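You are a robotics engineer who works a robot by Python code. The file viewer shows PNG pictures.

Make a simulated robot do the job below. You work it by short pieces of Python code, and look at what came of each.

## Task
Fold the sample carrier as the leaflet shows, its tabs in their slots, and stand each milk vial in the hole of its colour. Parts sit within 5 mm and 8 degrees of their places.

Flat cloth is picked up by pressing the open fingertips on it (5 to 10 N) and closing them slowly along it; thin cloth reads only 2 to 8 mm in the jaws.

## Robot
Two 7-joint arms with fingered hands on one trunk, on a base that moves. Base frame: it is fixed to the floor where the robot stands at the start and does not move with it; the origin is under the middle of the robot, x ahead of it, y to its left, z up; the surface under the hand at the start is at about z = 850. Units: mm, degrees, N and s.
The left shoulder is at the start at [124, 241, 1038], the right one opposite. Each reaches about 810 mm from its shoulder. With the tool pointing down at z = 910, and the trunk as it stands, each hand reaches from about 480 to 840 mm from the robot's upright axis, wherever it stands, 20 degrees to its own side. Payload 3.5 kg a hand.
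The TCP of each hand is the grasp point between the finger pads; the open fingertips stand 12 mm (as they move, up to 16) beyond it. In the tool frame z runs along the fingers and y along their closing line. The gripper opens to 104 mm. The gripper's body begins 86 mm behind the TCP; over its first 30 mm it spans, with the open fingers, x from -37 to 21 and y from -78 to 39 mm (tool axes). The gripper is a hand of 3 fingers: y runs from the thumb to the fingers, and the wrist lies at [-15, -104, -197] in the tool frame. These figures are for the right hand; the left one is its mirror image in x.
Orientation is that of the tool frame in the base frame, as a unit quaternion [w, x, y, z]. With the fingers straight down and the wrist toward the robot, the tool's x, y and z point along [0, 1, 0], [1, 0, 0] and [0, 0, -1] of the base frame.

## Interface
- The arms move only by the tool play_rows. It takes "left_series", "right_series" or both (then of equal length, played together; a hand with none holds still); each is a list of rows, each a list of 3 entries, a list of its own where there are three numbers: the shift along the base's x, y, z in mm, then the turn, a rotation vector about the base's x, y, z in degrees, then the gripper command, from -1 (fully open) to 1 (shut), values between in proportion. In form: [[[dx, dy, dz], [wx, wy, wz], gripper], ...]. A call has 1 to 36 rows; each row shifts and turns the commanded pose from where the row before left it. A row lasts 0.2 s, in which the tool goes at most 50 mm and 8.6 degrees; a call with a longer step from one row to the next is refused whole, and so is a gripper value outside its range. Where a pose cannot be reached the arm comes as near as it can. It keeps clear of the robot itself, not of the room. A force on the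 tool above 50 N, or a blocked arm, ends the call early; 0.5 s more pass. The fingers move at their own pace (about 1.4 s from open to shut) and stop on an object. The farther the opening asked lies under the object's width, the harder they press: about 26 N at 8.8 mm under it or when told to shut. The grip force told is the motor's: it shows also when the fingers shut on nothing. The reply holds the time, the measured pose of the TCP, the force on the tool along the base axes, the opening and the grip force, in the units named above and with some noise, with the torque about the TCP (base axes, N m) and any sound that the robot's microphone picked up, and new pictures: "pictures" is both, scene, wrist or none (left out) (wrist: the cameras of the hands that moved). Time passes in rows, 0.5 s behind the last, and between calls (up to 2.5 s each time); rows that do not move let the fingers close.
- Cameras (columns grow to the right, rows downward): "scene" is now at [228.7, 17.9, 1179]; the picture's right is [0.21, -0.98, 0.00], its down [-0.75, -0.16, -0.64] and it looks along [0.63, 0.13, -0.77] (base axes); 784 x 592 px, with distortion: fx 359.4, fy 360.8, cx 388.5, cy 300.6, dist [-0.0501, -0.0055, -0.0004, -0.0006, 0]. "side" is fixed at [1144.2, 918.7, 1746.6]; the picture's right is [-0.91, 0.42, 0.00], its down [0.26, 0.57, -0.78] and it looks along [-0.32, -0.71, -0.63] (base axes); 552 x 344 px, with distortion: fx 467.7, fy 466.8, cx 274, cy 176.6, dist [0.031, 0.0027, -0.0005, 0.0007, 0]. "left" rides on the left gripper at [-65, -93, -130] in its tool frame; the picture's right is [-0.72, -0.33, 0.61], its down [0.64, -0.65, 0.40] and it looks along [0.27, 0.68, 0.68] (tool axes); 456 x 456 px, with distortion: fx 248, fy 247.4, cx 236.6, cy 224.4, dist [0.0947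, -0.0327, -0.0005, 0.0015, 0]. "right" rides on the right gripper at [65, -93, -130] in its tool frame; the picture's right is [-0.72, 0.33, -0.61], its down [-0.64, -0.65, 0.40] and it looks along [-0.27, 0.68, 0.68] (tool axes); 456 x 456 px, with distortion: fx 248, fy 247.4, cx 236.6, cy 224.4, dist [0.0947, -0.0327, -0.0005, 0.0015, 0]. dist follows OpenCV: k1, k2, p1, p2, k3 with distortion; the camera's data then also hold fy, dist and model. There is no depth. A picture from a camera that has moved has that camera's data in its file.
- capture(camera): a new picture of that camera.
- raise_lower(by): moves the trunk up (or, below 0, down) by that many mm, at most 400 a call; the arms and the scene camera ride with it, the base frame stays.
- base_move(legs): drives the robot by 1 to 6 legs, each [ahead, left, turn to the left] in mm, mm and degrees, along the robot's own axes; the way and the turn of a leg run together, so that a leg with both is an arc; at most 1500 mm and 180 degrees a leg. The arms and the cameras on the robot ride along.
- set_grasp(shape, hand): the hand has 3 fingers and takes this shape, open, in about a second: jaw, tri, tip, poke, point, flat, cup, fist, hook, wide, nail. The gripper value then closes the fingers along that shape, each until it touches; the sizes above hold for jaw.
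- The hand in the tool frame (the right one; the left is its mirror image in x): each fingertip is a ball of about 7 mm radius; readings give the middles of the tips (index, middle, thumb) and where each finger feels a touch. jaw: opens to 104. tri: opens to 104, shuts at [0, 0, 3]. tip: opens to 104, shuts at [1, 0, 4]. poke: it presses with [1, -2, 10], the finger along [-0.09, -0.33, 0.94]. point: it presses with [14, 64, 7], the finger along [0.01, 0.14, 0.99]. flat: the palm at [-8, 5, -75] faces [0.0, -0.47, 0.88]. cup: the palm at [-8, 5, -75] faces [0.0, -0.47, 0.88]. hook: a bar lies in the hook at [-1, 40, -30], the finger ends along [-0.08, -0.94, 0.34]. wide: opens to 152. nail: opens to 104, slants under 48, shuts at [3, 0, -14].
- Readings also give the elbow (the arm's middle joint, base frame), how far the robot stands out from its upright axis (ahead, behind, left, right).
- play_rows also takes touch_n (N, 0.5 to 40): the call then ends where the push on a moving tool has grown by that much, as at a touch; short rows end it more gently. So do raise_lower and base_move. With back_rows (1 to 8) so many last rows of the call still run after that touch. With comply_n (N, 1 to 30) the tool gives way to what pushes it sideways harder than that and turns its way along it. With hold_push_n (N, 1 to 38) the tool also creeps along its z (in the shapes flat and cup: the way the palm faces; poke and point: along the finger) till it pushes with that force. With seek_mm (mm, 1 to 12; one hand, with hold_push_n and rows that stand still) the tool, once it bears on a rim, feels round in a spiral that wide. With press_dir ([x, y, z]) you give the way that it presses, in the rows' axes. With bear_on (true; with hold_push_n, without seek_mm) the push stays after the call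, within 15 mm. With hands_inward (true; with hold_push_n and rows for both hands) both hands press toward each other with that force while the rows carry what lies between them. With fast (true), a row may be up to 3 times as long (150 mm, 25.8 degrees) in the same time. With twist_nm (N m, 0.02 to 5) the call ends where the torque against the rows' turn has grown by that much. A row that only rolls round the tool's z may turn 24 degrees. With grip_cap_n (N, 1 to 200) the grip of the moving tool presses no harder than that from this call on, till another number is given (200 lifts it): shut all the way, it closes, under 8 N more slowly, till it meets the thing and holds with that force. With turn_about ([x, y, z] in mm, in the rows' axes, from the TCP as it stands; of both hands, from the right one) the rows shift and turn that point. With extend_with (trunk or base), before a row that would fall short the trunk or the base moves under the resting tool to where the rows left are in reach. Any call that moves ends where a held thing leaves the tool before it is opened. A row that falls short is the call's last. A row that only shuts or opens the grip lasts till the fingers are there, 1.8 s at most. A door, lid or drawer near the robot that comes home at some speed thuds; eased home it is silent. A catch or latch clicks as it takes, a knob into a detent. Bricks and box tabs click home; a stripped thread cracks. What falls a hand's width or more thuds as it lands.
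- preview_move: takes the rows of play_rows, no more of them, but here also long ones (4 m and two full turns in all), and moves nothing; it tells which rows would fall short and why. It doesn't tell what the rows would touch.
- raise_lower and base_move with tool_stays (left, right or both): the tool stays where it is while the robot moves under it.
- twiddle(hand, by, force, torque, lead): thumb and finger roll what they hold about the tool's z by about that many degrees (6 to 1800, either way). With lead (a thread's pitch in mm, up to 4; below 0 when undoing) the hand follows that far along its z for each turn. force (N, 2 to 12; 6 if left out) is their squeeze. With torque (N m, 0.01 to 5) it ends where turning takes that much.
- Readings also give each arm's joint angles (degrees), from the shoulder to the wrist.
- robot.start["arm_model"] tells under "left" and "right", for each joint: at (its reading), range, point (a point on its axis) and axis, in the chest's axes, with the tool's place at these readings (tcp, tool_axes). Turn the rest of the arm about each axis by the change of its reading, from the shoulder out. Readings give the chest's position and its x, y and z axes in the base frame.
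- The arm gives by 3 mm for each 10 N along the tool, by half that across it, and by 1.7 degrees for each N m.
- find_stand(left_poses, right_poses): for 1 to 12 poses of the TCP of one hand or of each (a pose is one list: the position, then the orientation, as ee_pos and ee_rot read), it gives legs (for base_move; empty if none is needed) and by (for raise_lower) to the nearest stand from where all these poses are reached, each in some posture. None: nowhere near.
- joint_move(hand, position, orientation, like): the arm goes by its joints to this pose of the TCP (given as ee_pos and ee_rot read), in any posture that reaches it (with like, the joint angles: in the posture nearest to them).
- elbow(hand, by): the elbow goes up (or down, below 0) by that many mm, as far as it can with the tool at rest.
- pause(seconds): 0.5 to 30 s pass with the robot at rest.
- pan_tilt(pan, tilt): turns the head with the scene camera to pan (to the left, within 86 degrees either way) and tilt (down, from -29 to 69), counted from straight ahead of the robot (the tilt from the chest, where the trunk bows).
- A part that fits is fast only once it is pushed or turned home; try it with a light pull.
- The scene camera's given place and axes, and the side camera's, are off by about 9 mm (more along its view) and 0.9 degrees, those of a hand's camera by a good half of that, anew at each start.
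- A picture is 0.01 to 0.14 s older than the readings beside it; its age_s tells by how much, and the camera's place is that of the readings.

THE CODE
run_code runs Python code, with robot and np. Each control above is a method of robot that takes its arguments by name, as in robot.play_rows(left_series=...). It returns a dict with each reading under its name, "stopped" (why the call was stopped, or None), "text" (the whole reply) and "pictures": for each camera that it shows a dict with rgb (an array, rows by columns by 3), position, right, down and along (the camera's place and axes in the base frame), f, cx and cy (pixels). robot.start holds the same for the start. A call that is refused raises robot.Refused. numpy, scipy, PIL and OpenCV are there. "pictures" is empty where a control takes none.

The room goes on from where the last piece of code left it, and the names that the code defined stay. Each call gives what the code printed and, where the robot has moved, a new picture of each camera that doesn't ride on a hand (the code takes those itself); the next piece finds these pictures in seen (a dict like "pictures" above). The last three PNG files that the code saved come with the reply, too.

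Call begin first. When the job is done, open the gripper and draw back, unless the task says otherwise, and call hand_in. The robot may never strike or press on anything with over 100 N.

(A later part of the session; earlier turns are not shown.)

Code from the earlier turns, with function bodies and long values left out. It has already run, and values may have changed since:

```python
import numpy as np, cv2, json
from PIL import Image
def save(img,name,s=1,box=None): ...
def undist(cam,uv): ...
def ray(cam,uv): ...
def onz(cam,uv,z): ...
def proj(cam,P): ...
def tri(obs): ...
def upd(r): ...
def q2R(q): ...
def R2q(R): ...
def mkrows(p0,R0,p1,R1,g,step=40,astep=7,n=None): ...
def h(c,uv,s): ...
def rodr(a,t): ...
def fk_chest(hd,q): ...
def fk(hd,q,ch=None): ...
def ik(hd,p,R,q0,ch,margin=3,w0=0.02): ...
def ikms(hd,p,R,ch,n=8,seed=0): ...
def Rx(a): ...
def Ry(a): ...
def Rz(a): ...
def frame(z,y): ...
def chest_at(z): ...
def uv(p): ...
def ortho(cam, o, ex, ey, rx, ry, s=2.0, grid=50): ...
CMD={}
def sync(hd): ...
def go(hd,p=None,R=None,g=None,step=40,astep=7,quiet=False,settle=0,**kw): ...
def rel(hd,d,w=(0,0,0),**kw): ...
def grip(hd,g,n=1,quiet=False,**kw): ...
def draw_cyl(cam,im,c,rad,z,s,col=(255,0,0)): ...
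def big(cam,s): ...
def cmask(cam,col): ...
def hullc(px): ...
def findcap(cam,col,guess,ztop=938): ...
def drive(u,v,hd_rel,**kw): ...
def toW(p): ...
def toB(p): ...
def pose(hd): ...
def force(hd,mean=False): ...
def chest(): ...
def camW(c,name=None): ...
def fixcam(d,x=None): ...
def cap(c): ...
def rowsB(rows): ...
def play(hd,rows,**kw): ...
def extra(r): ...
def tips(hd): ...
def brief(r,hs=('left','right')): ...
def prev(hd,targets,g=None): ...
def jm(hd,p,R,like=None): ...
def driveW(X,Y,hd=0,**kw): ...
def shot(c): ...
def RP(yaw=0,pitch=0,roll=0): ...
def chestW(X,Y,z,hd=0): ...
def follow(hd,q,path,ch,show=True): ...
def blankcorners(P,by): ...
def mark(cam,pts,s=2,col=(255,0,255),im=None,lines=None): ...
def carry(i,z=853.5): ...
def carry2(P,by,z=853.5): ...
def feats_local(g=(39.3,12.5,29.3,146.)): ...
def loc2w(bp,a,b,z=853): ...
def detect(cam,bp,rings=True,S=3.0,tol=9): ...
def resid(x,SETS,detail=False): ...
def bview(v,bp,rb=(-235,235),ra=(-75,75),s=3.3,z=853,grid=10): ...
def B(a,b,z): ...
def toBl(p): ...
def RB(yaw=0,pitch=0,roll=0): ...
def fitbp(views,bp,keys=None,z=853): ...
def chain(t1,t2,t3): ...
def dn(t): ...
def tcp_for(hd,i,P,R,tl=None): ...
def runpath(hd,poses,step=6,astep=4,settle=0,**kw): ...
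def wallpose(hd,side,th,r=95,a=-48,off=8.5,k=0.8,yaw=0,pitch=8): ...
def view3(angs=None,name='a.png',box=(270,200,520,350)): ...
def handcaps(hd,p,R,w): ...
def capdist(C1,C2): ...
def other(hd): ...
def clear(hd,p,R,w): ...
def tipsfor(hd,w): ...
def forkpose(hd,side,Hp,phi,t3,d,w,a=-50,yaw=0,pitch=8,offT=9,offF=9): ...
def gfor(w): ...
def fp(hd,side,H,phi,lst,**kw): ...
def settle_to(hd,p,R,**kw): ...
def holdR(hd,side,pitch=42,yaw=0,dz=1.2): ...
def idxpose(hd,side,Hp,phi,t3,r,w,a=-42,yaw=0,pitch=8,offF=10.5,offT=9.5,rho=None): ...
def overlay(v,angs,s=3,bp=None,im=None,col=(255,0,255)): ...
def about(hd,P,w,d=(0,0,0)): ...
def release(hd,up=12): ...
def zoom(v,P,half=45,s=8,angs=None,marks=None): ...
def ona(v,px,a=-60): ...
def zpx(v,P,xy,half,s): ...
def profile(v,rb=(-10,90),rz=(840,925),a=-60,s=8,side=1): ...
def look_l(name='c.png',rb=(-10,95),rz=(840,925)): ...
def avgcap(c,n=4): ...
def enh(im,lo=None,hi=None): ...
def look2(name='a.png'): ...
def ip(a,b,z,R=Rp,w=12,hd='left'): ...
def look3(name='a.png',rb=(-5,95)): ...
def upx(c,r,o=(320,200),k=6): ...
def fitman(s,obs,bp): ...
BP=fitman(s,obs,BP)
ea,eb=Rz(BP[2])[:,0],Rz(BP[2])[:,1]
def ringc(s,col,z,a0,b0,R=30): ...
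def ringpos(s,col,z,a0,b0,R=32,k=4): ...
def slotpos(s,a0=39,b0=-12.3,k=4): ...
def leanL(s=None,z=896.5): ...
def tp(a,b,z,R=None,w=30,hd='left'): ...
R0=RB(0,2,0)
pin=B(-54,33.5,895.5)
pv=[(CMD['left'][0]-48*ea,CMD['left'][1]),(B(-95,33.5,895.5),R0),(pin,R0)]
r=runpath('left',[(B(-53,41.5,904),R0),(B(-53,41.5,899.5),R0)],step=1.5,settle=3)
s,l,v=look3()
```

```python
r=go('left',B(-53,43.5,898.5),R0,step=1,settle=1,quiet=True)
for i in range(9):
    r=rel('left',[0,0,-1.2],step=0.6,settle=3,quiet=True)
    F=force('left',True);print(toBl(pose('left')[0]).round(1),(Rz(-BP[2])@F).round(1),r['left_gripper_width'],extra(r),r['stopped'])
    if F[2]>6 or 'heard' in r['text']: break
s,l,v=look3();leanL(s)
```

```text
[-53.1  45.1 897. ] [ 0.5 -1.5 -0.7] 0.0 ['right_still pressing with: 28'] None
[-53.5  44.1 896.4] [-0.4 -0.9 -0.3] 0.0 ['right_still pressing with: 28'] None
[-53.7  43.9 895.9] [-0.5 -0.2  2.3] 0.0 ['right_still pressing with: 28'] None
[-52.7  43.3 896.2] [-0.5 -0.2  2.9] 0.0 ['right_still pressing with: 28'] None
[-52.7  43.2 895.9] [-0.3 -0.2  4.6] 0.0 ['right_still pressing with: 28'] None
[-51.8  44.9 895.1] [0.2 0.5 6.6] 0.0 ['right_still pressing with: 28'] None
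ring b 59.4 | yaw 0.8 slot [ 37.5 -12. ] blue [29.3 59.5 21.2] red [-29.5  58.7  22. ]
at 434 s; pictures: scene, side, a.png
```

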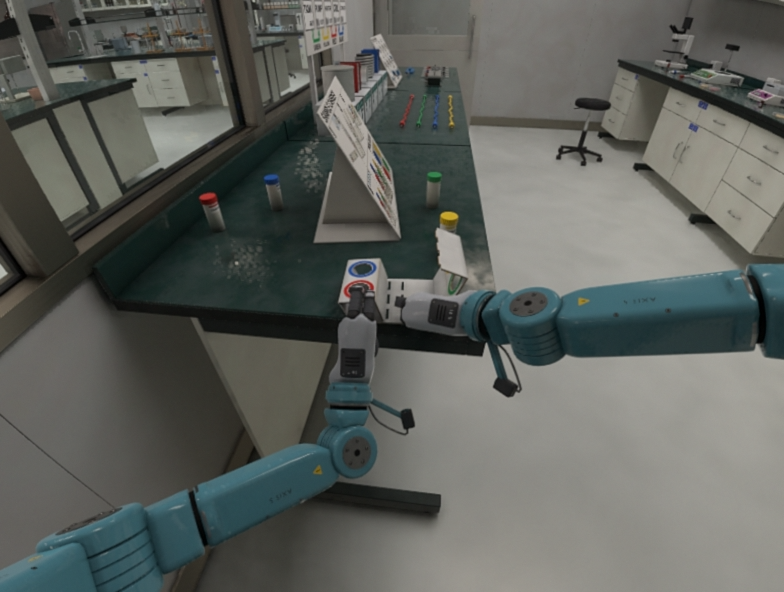

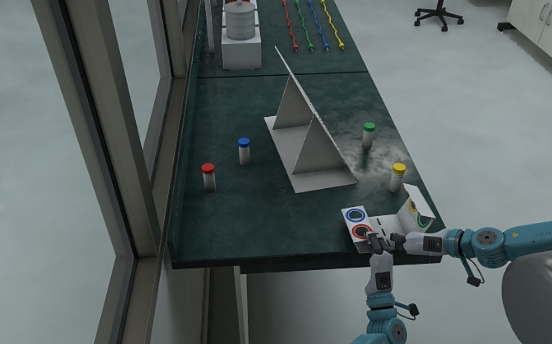

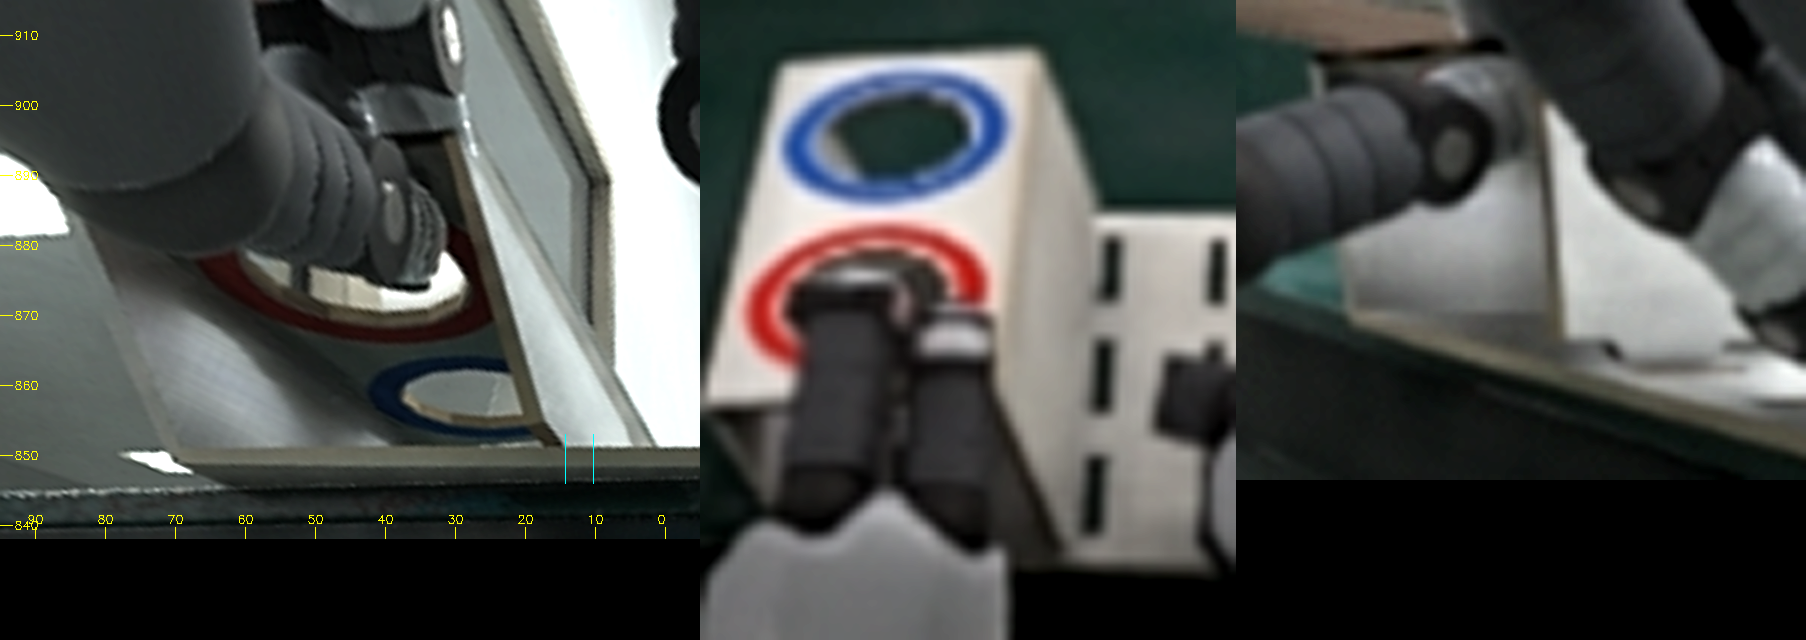

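```python
for db,dz in((4,0.6),(4,0.5),(4,0.3),(4,0.0),(2.5,0)):
    r=rel('left',-db*eb+[0,0,dz],step=1,settle=3,quiet=True)
    F=force('left',True);print(toBl(pose('left')[0]).round(1),(Rz(-BP[2])@F).round(1),extra(r),r['stopped'],end=' ');leanL()
    if 'heard' in r['text'] or r['stopped'] or np.linalg.norm(F)>15: break
s,l,v=look3()
```

```text
[-52.3  40.7 895.3] [-0.5  1.4  7.5] ['right_still pressing with: 28'] None ring b 56.8 | yaw 0.8 slot [ 37.5 -11.9] blue [30.8 57.  21.6] red [-28.5  56.2  22.5]
[-52.7  36.  896.3] [-0.3  1.2  7.5] ['right_still pressing with: 28'] None ring b 53.4 | yaw 0.5 slot [ 37.7 -12. ] blue [31.9 53.6 21.7] red [-27.6  53.1  22.8]
[-52.4  32.3 896.5] [-0.4  0.8  7.3] ['right_still pressing with: 28'] None ring b 49.3 | yaw 0.4 slot [ 37.4 -12. ] blue [32.7 49.6 21.8] red [-26.9  49.2  22.9]
[-52.3  28.6 897.4] [-0.6  1.2  7.6] ['right_still pressing with: 28'] None ring b 45.8 | yaw 0.4 slot [ 37.5 -12. ] blue [33.1 46.1 21.9] red [-26.4  45.7  22.9]
[-53.2  25.3 897.2] [-0.2  0.8  7.6] ['right_still pressing with: 28'] None ring b 42.4 | yaw 0.3 slot [ 37.4 -12. ] blue [33.  42.8 21.9] red [-26.4  42.4  22.8]
at 442 s; pictures: scene, side, a.png
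```

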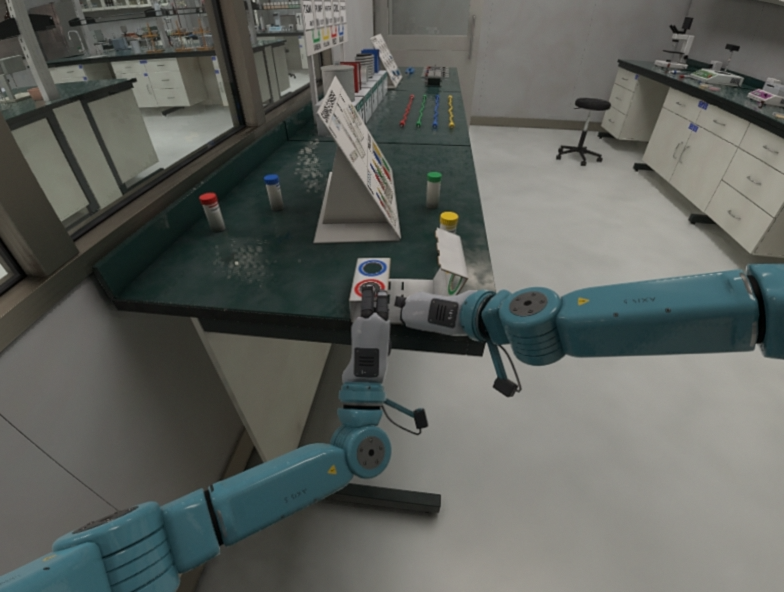

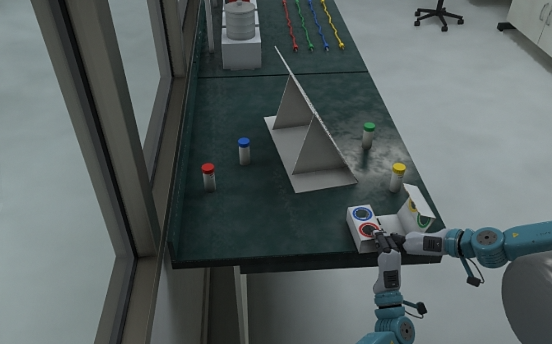

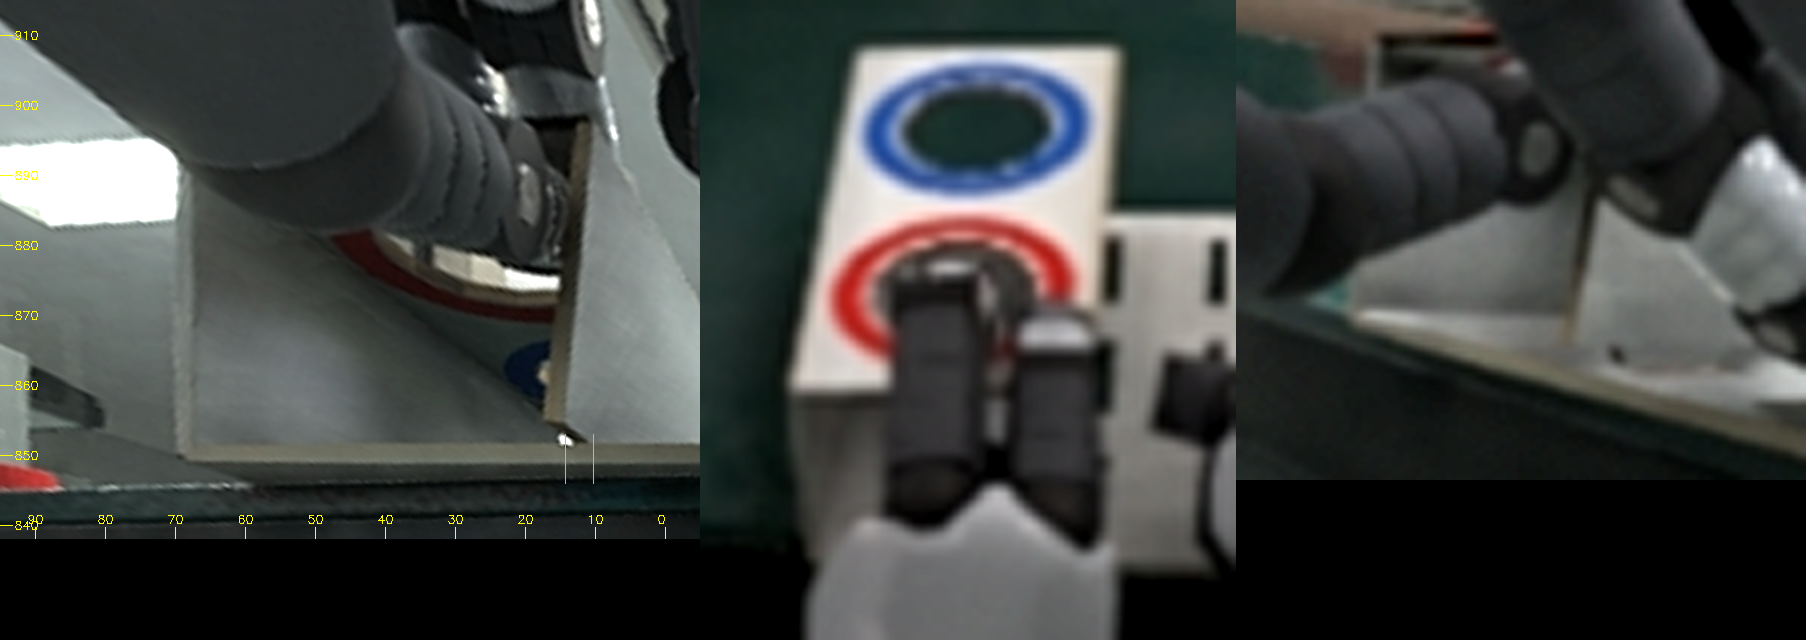

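```python
def footpic(l,name=None):
    return enh(profile(l,(0,30),(846,870),s=10),0,170)
ims=[]
for i in range(8):
    r=rel('left',[0,0,0.7],step=0.25,settle=3,quiet=True)
    F=force('left',True);print(toBl(pose('left')[0]).round(1),(Rz(-BP[2])@F).round(1),extra(r),r['stopped'])
    v=cap('right');ims.append(np.rot90(enh(cv2.resize(v['rgb'][185:240,215:250],None,fx=7,fy=7,interpolation=cv2.INTER_CUBIC),10,130),1))
    if 'heard' in r['text'] or r['stopped'] or F[2]<1.6: break
Image.fromarray(np.vstack(ims)).save('b.png')
s,l,v=look3()
```

```text
[-53.2  25.1 897.2] [-0.3  1.2  7. ] ['right_still pressing with: 28'] None
[-53.2  25.2 897.4] [-0.2  0.5  5.7] ['right_still pressing with: 28'] None
[-53.2  25.1 897.4] [0.1 0.4 5.8] ['right_still pressing with: 28'] None
[-53.1  25.3 897.6] [-0.3  0.3  3.9] ['right_still pressing with: 28'] None
[-52.6  25.5 897.6] [0.1 0.6 4.8] ['right_still pressing with: 28'] None
[-52.5  25.7 897.7] [-0.5  0.   4.2] ['right_still pressing with: 28'] None
[-52.4  25.9 898. ] [-0.5  0.4  3. ] ['right_still pressing with: 28'] None
[-52.5  25.3 898. ] [1.1 1.1 2.1] ['right_still pressing with: 28'] None
at 454 s; pictures: scene, side, b.png, a.png
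```

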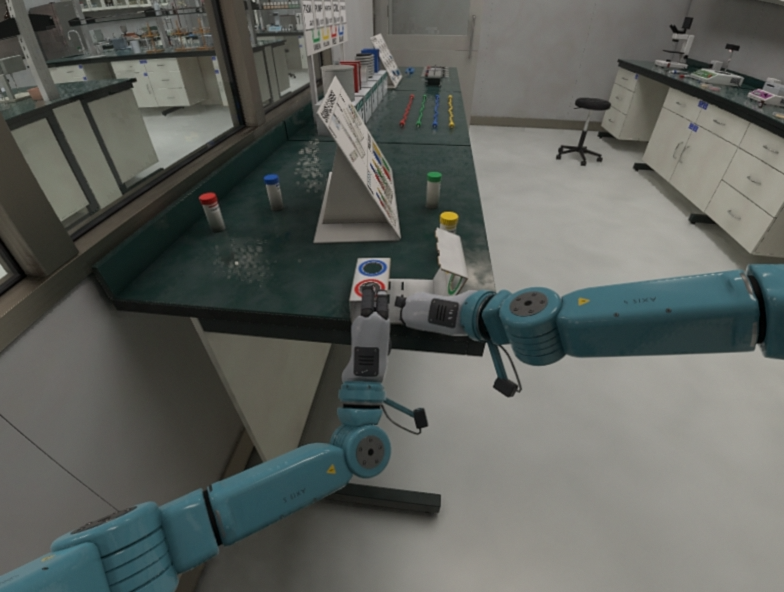

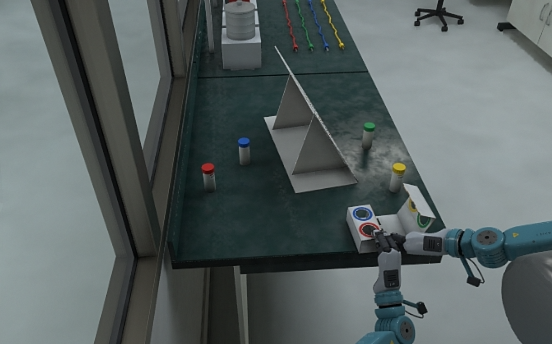

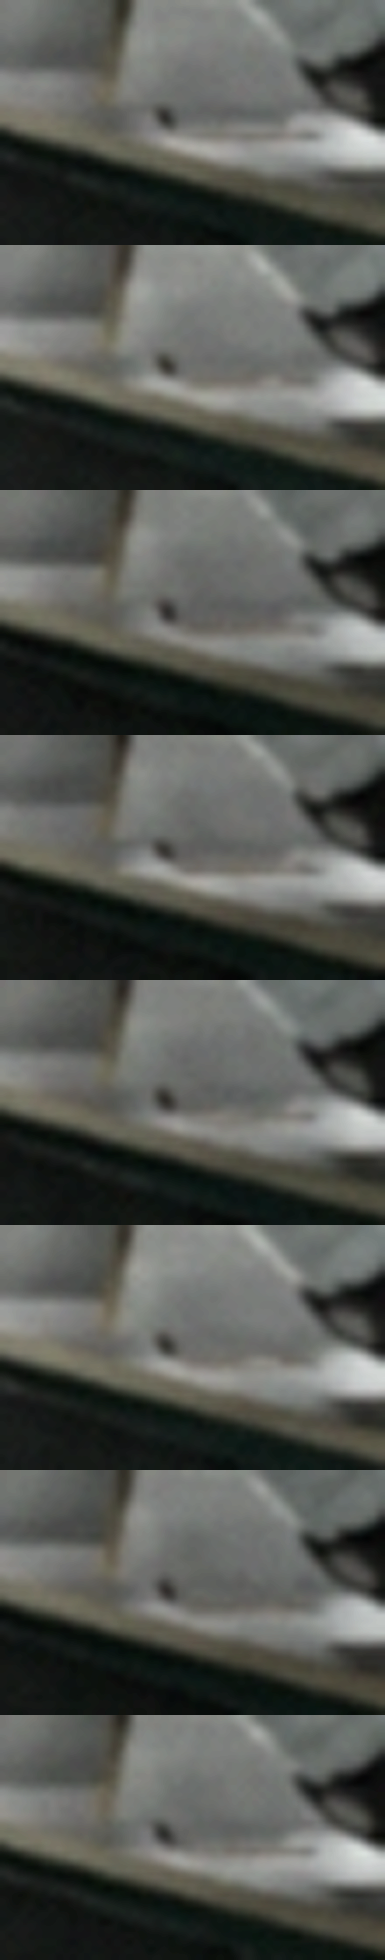

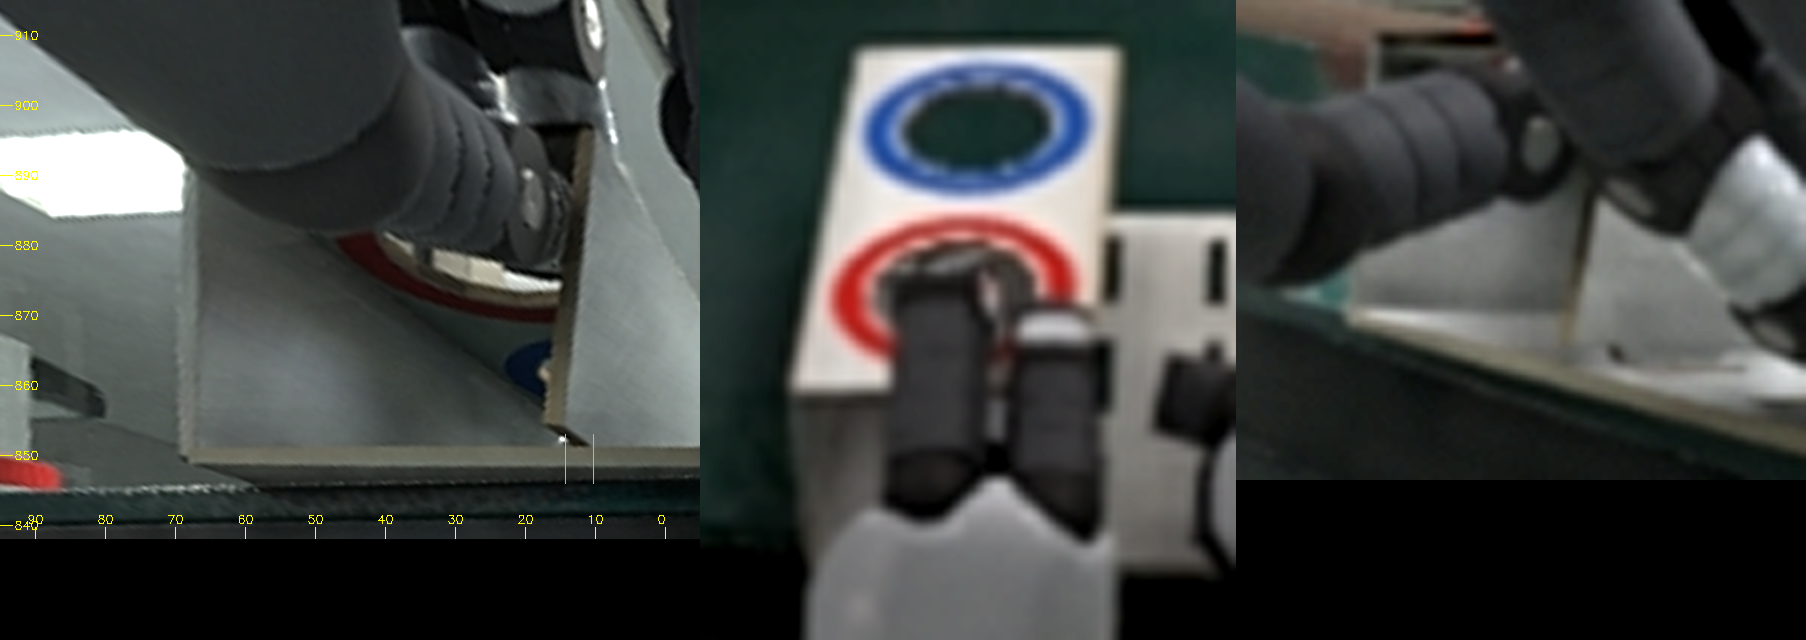

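```python
def tabspot(v):
    V=np.rot90(cv2.resize(v['rgb'][185:240,215:250],None,fx=7,fy=7,interpolation=cv2.INTER_CUBIC),1).astype(float).mean(2)
    sub=cv2.GaussianBlur(V[95:135,140:260],(0,0),3);y,x=np.unravel_index(sub.argmin(),sub.shape);return x+140,y+95
ims=[];x0=tabspot(cap('right'));print(x0)
for i in range(8):
    r=rel('left',[0,0,0.45],step=0.15,settle=3,quiet=True)
    v=cap('right');x=tabspot(v)
    F=force('left',True);print(toBl(pose('left')[0]).round(1),(Rz(-BP[2])@F).round(1),extra(r),r['stopped'],x)
    ims.append(np.rot90(enh(cv2.resize(v['rgb'][185:240,215:250],None,fx=7,fy=7,interpolation=cv2.INTER_CUBIC),10,130),1))
    if 'heard' in r['text'] or r['stopped'] or x[0]-x0[0]>14: break
Image.fromarray(np.hstack(ims[-4:])).save('b.png')
s,l,v=look3()
```

```text
(np.int64(164), np.int64(119))
[-52.5  25.4 898. ] [-0.   0.7  2. ] ['right_still pressing with: 28'] None (np.int64(168), np.int64(118))
[-51.9  25.7 898.3] [-0.5  1.2 -0. ] ['right_still pressing with: 28'] None (np.int64(168), np.int64(124))
[-51.7  25.6 898.3] [-0.1  1.3 -0.1] ['right_still pressing with: 28'] None (np.int64(165), np.int64(120))
[-52.8  24.6 898.9] [-0.4  1.5 -1.5] ['right_still pressing with: 28'] None (np.int64(196), np.int64(134))
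at 461 s; pictures: scene, side, b.png, a.png
```

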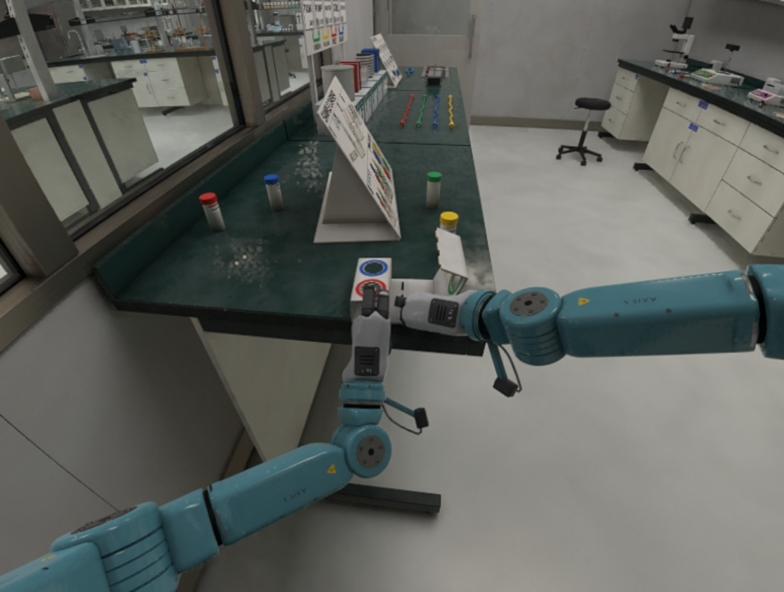

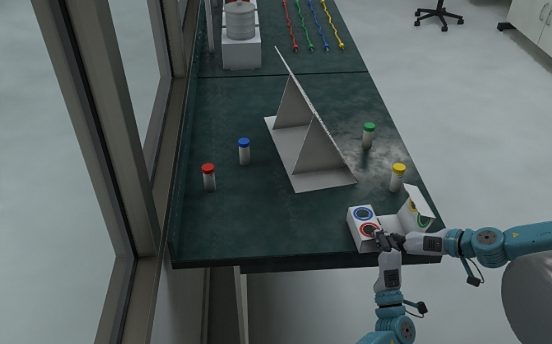

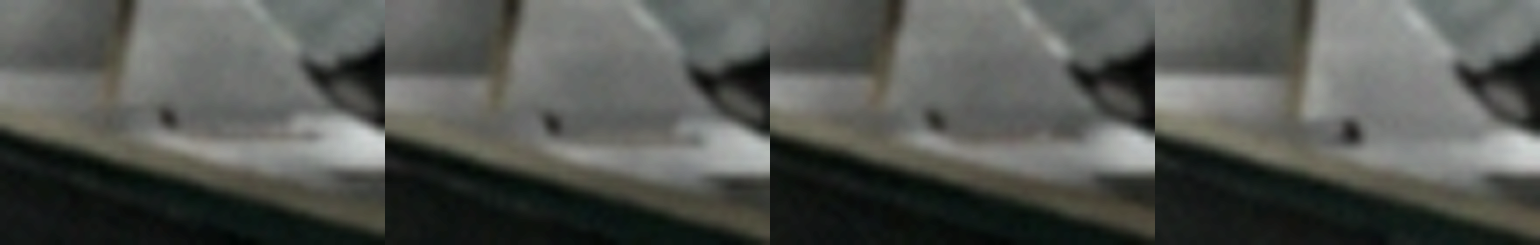

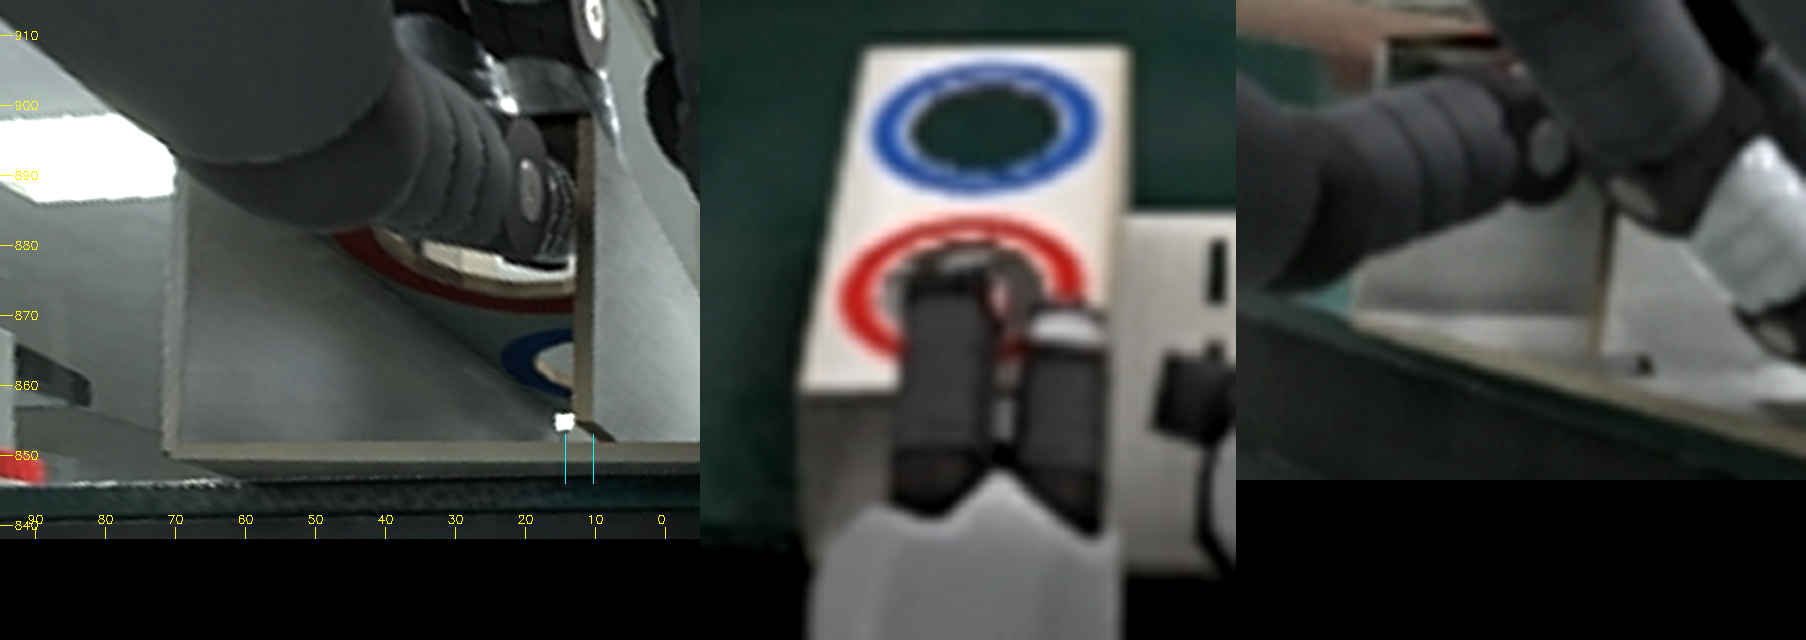

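```python
for i in range(9):
    r=rel('left',[0,0,-1.2],step=0.4,settle=3,quiet=True)
    F=force('left',True);print(toBl(pose('left')[0]).round(1),(Rz(-BP[2])@F).round(1),extra(r),r['stopped'])
    if r['stopped'] or F[2]>7: break
s,l,v=look3();leanL(s,898)
```

```text
[-52.7  24.7 898.8] [-0.6  0.9  0.2] ['right_still pressing with: 28'] None
[-52.5  25.7 898.4] [-0.3  1.1  2.8] ['right_still pressing with: 28'] None
[-52.5  25.7 898. ] [-0.1  1.   4.6] ['right_still pressing with: 28'] None
[-52.1  25.7 897.5] [-0.7  1.4  6.3] ['right_still pressing with: 28'] None
[-52.1  24.9 897.9] [-0.2  1.4  7.6] ['right_still pressing with: 28'] None
ring b 40.5 | yaw 0.2 slot [ 37.3 -12. ] blue [30.9 40.8 21.7] red [-28.2  40.6  22.7]
at 468 s; pictures: scene, side, a.png
```

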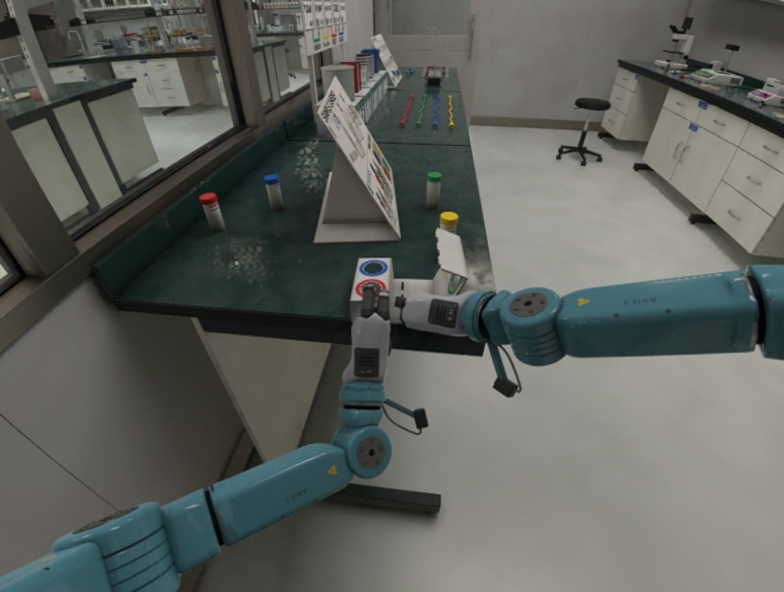

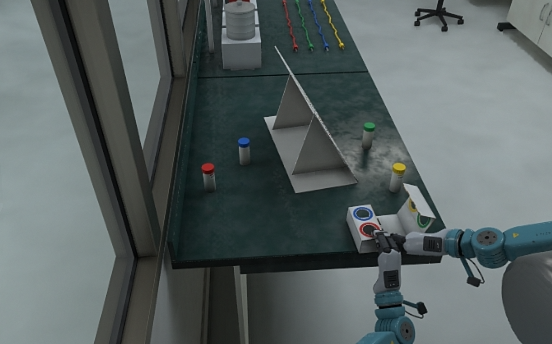

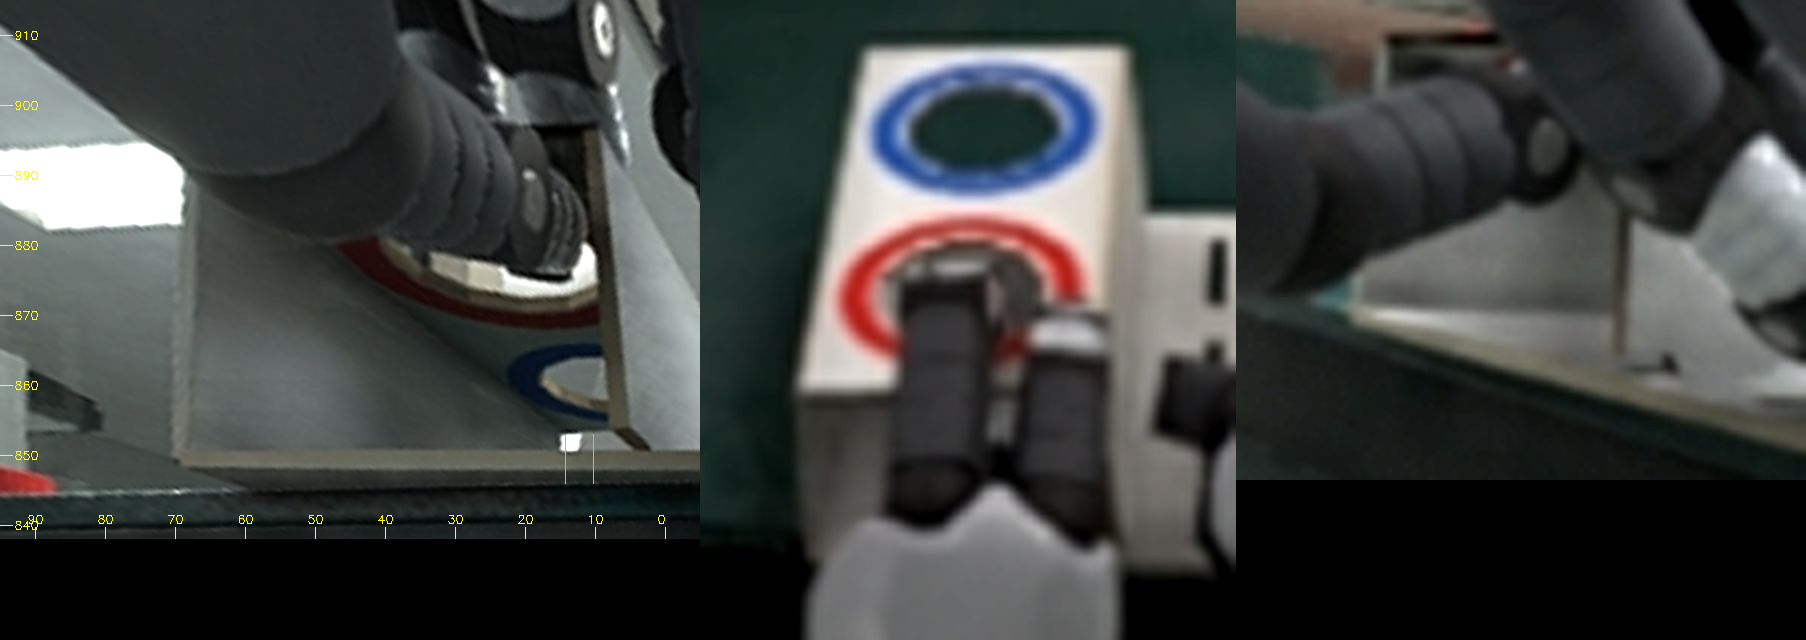

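```python
r=rel('left',[0,0,8.0],step=1,settle=8);print(toBl(pose('left')[0]))
s,l,v=look3()
r=grip('left',1,n=15)
s,l,v=look3('b.png')
```

```text
t=472 stop=None
  left p=[  0.6 193.3 900. ] F=[-0.7  0.6 -2.1]m w=0.0 gf=20.2 q=[48, 9, -69, 72, -98, -68, 121] el=[-387  387  874]
     touch [[5.7, 186.8, 901.0], [4.2, 204.9, 899.2], [3.2, 193.5, 898.1]]
  # right_still pressing with: 28
[-51.7  26.2 900. ]
t=475 stop=None
  left p=[  0.5 193.4 899.9] F=[ 0.1  0.5 -1.8]m w=0.0 gf=20.2 q=[48, 9, -69, 72, -98, -68, 121] el=[-387  387  874]
     touch [[4.9, 185.7, 900.7], [3.1, 204.8, 900.1], [3.8, 193.5, 898.0]]
  # right_still pressing with: 28
at 475 s; pictures: scene, side, a.png, b.png
```

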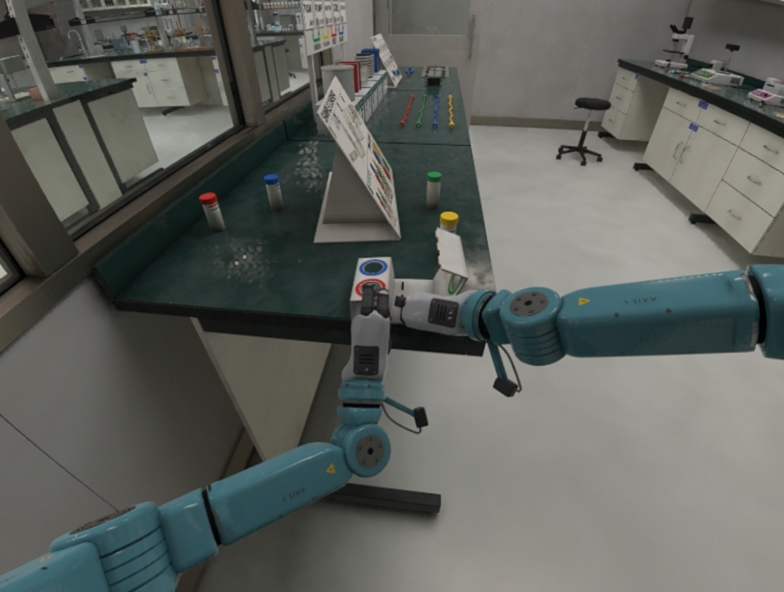

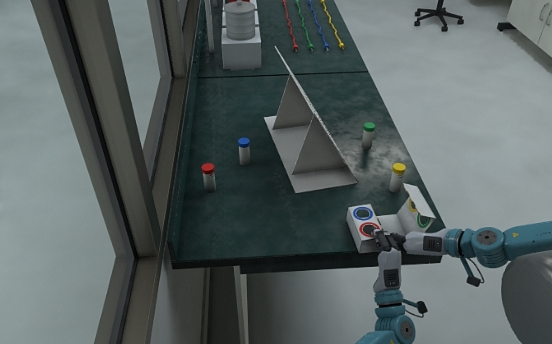

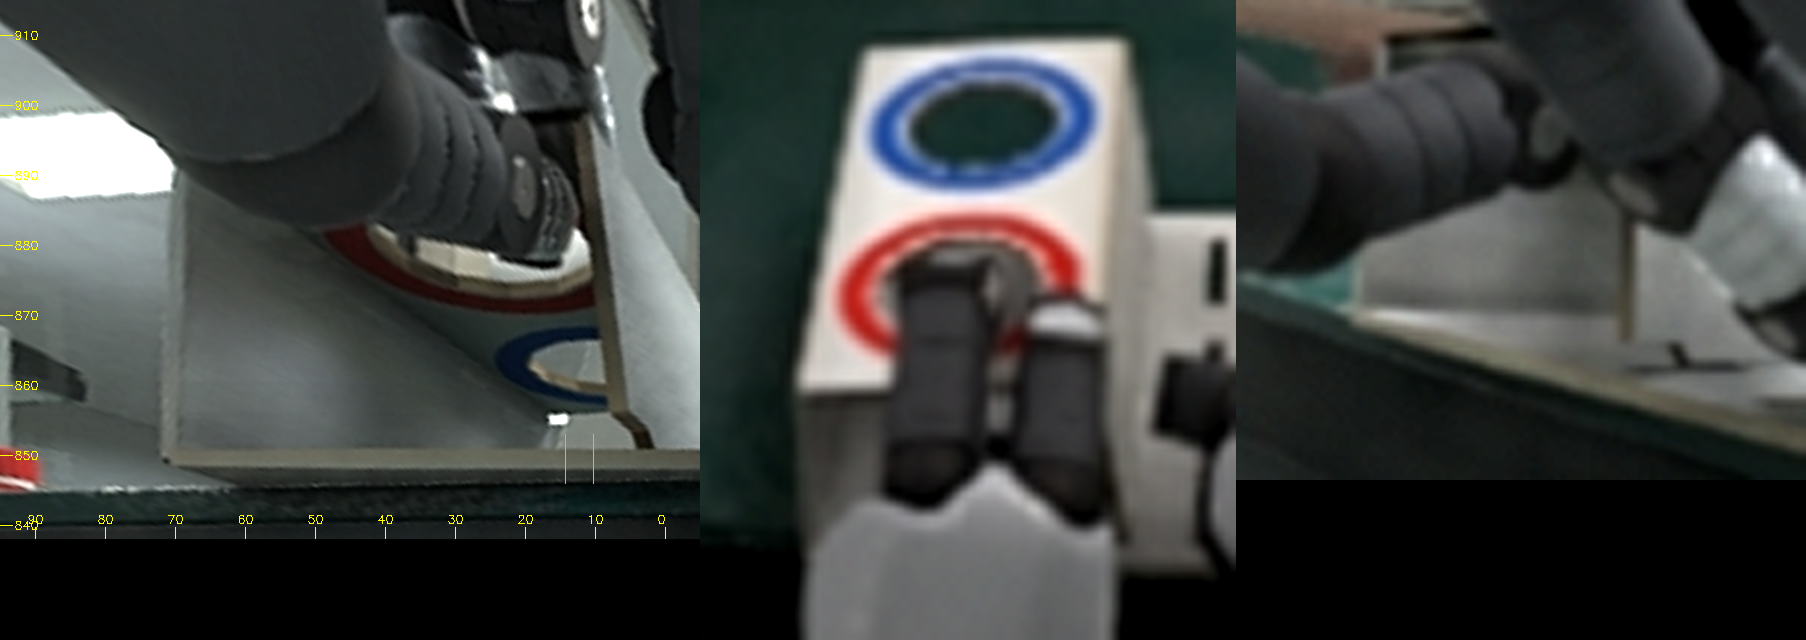

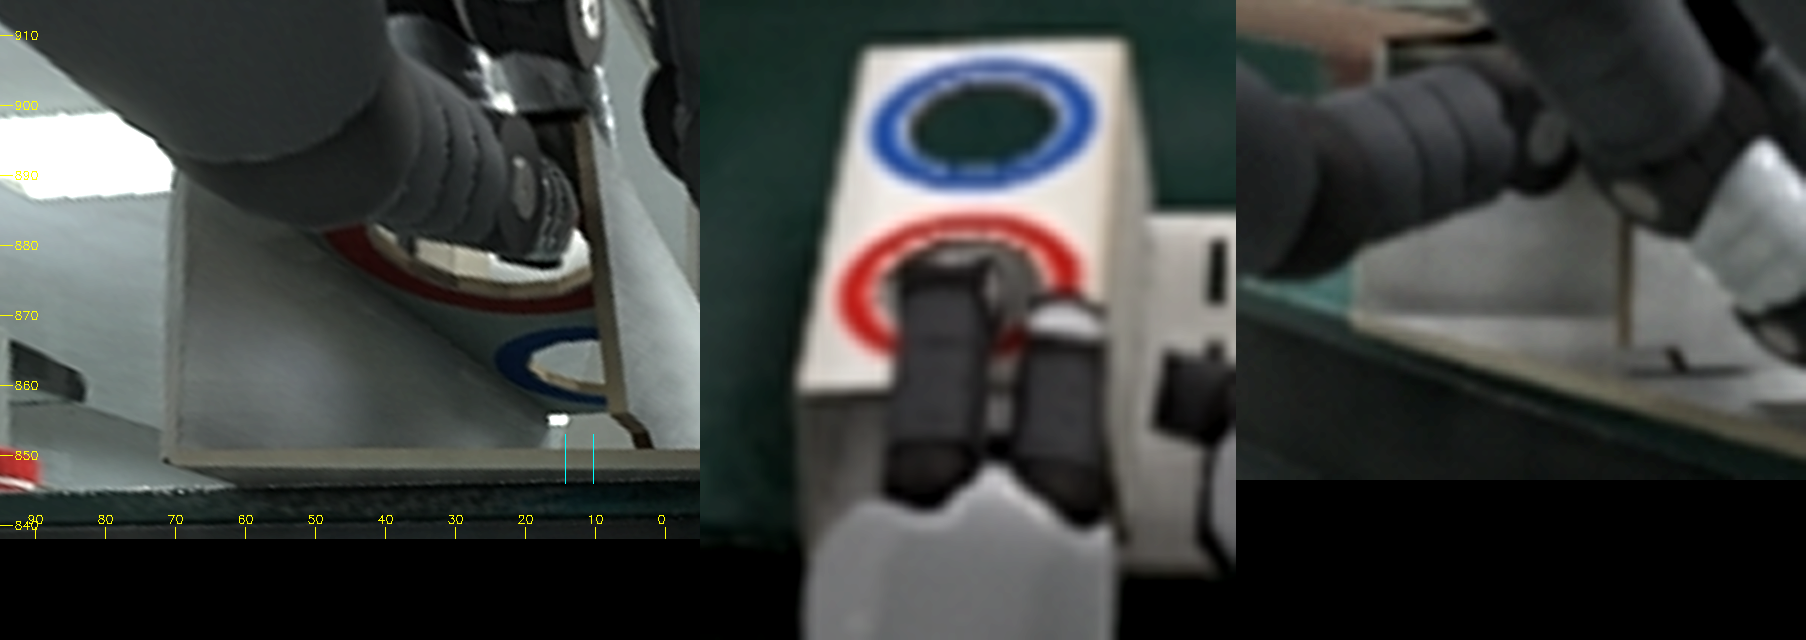

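```python
r=rel('left',3.2*eb+[0,0,-0.8],step=0.5,settle=4);print(toBl(pose('left')[0]))
s,l,v=look3();leanL(s,899)
```

```text
t=477 stop=None
  left p=[  0.1 193.6 901. ] F=[-0.3  0.1 -1.5]m w=0.0 gf=19.6 q=[47, 9, -69, 72, -97, -68, 121] el=[-390  386  872]
     touch [[5.2, 186.7, 901.8], [3.0, 204.8, 900.7], [3.7, 193.5, 898.7]]
  # right_still pressing with: 28
[-52.1  26.6 901. ]
ring b 42.6 | yaw 0.5 slot [ 37.5 -11.9] blue [31.4 42.9 21.7] red [-28.3  42.4  23. ]
at 477 s; pictures: scene, side, a.png
```

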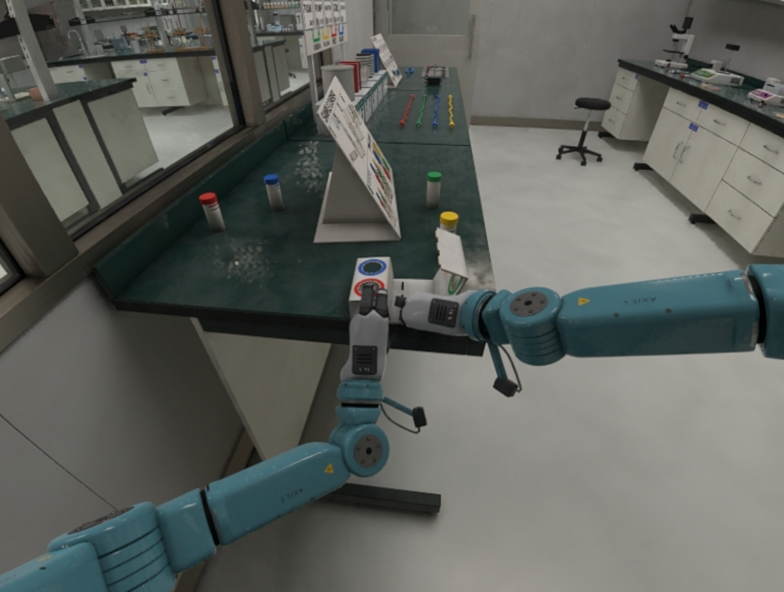

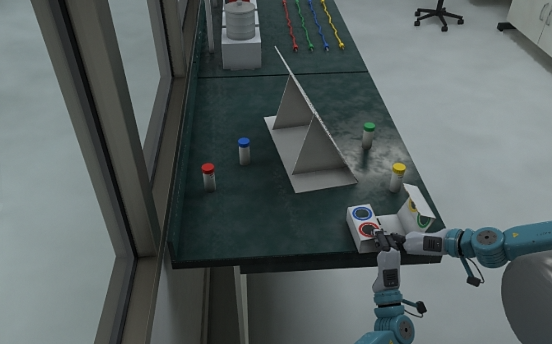

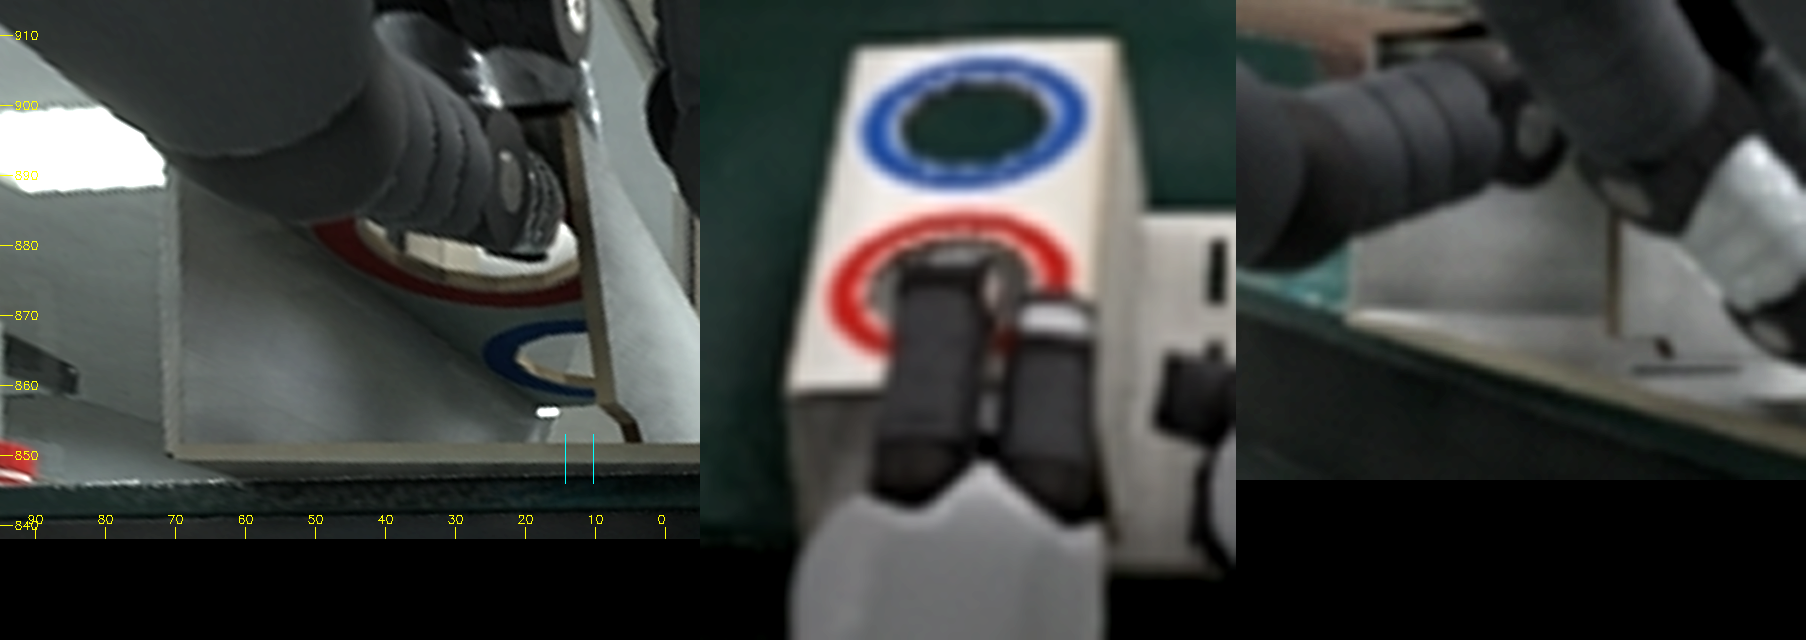

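```python
r=rel('left',0.7*eb+[0,0,-1],step=0.5,settle=2,quiet=True)
for i in range(12):
    r=rel('left',[0,0,-1.2],step=0.4,settle=3,quiet=True)
    F=force('left',True);print(toBl(pose('left')[0]).round(1),(Rz(-BP[2])@F).round(1),extra(r),r['stopped'])
    if r['stopped'] or F[2]>7: break
s,l,v=look3();leanL(s,898)
```

```text
[-53.3  28.6 898.6] [ 0.1  0.  -0. ] ['right_still pressing with: 28'] None
[-52.4  26.8 898.1] [-0.1  0.4  0.9] ['right_still pressing with: 28'] None
[-52.2  26.9 897.6] [0.2 0.5 2.6] ['right_still pressing with: 28'] None
[-53.   28.3 897.7] [0.3 0.7 5.2] ['right_still pressing with: 28'] None
[-53.2  28.6 897.5] [1.9 0.7 6.9] ['right_still pressing with: 28'] None
[-53.1  28.6 897.4] [0.2 0.8 7.1] ['right_still pressing with: 28'] None
ring b 45.5 | yaw 0.2 slot [ 37.4 -11.9] blue [30.6 45.9 21.8] red [-28.6  45.6  22.7]
at 489 s; pictures: scene, side, a.png
```

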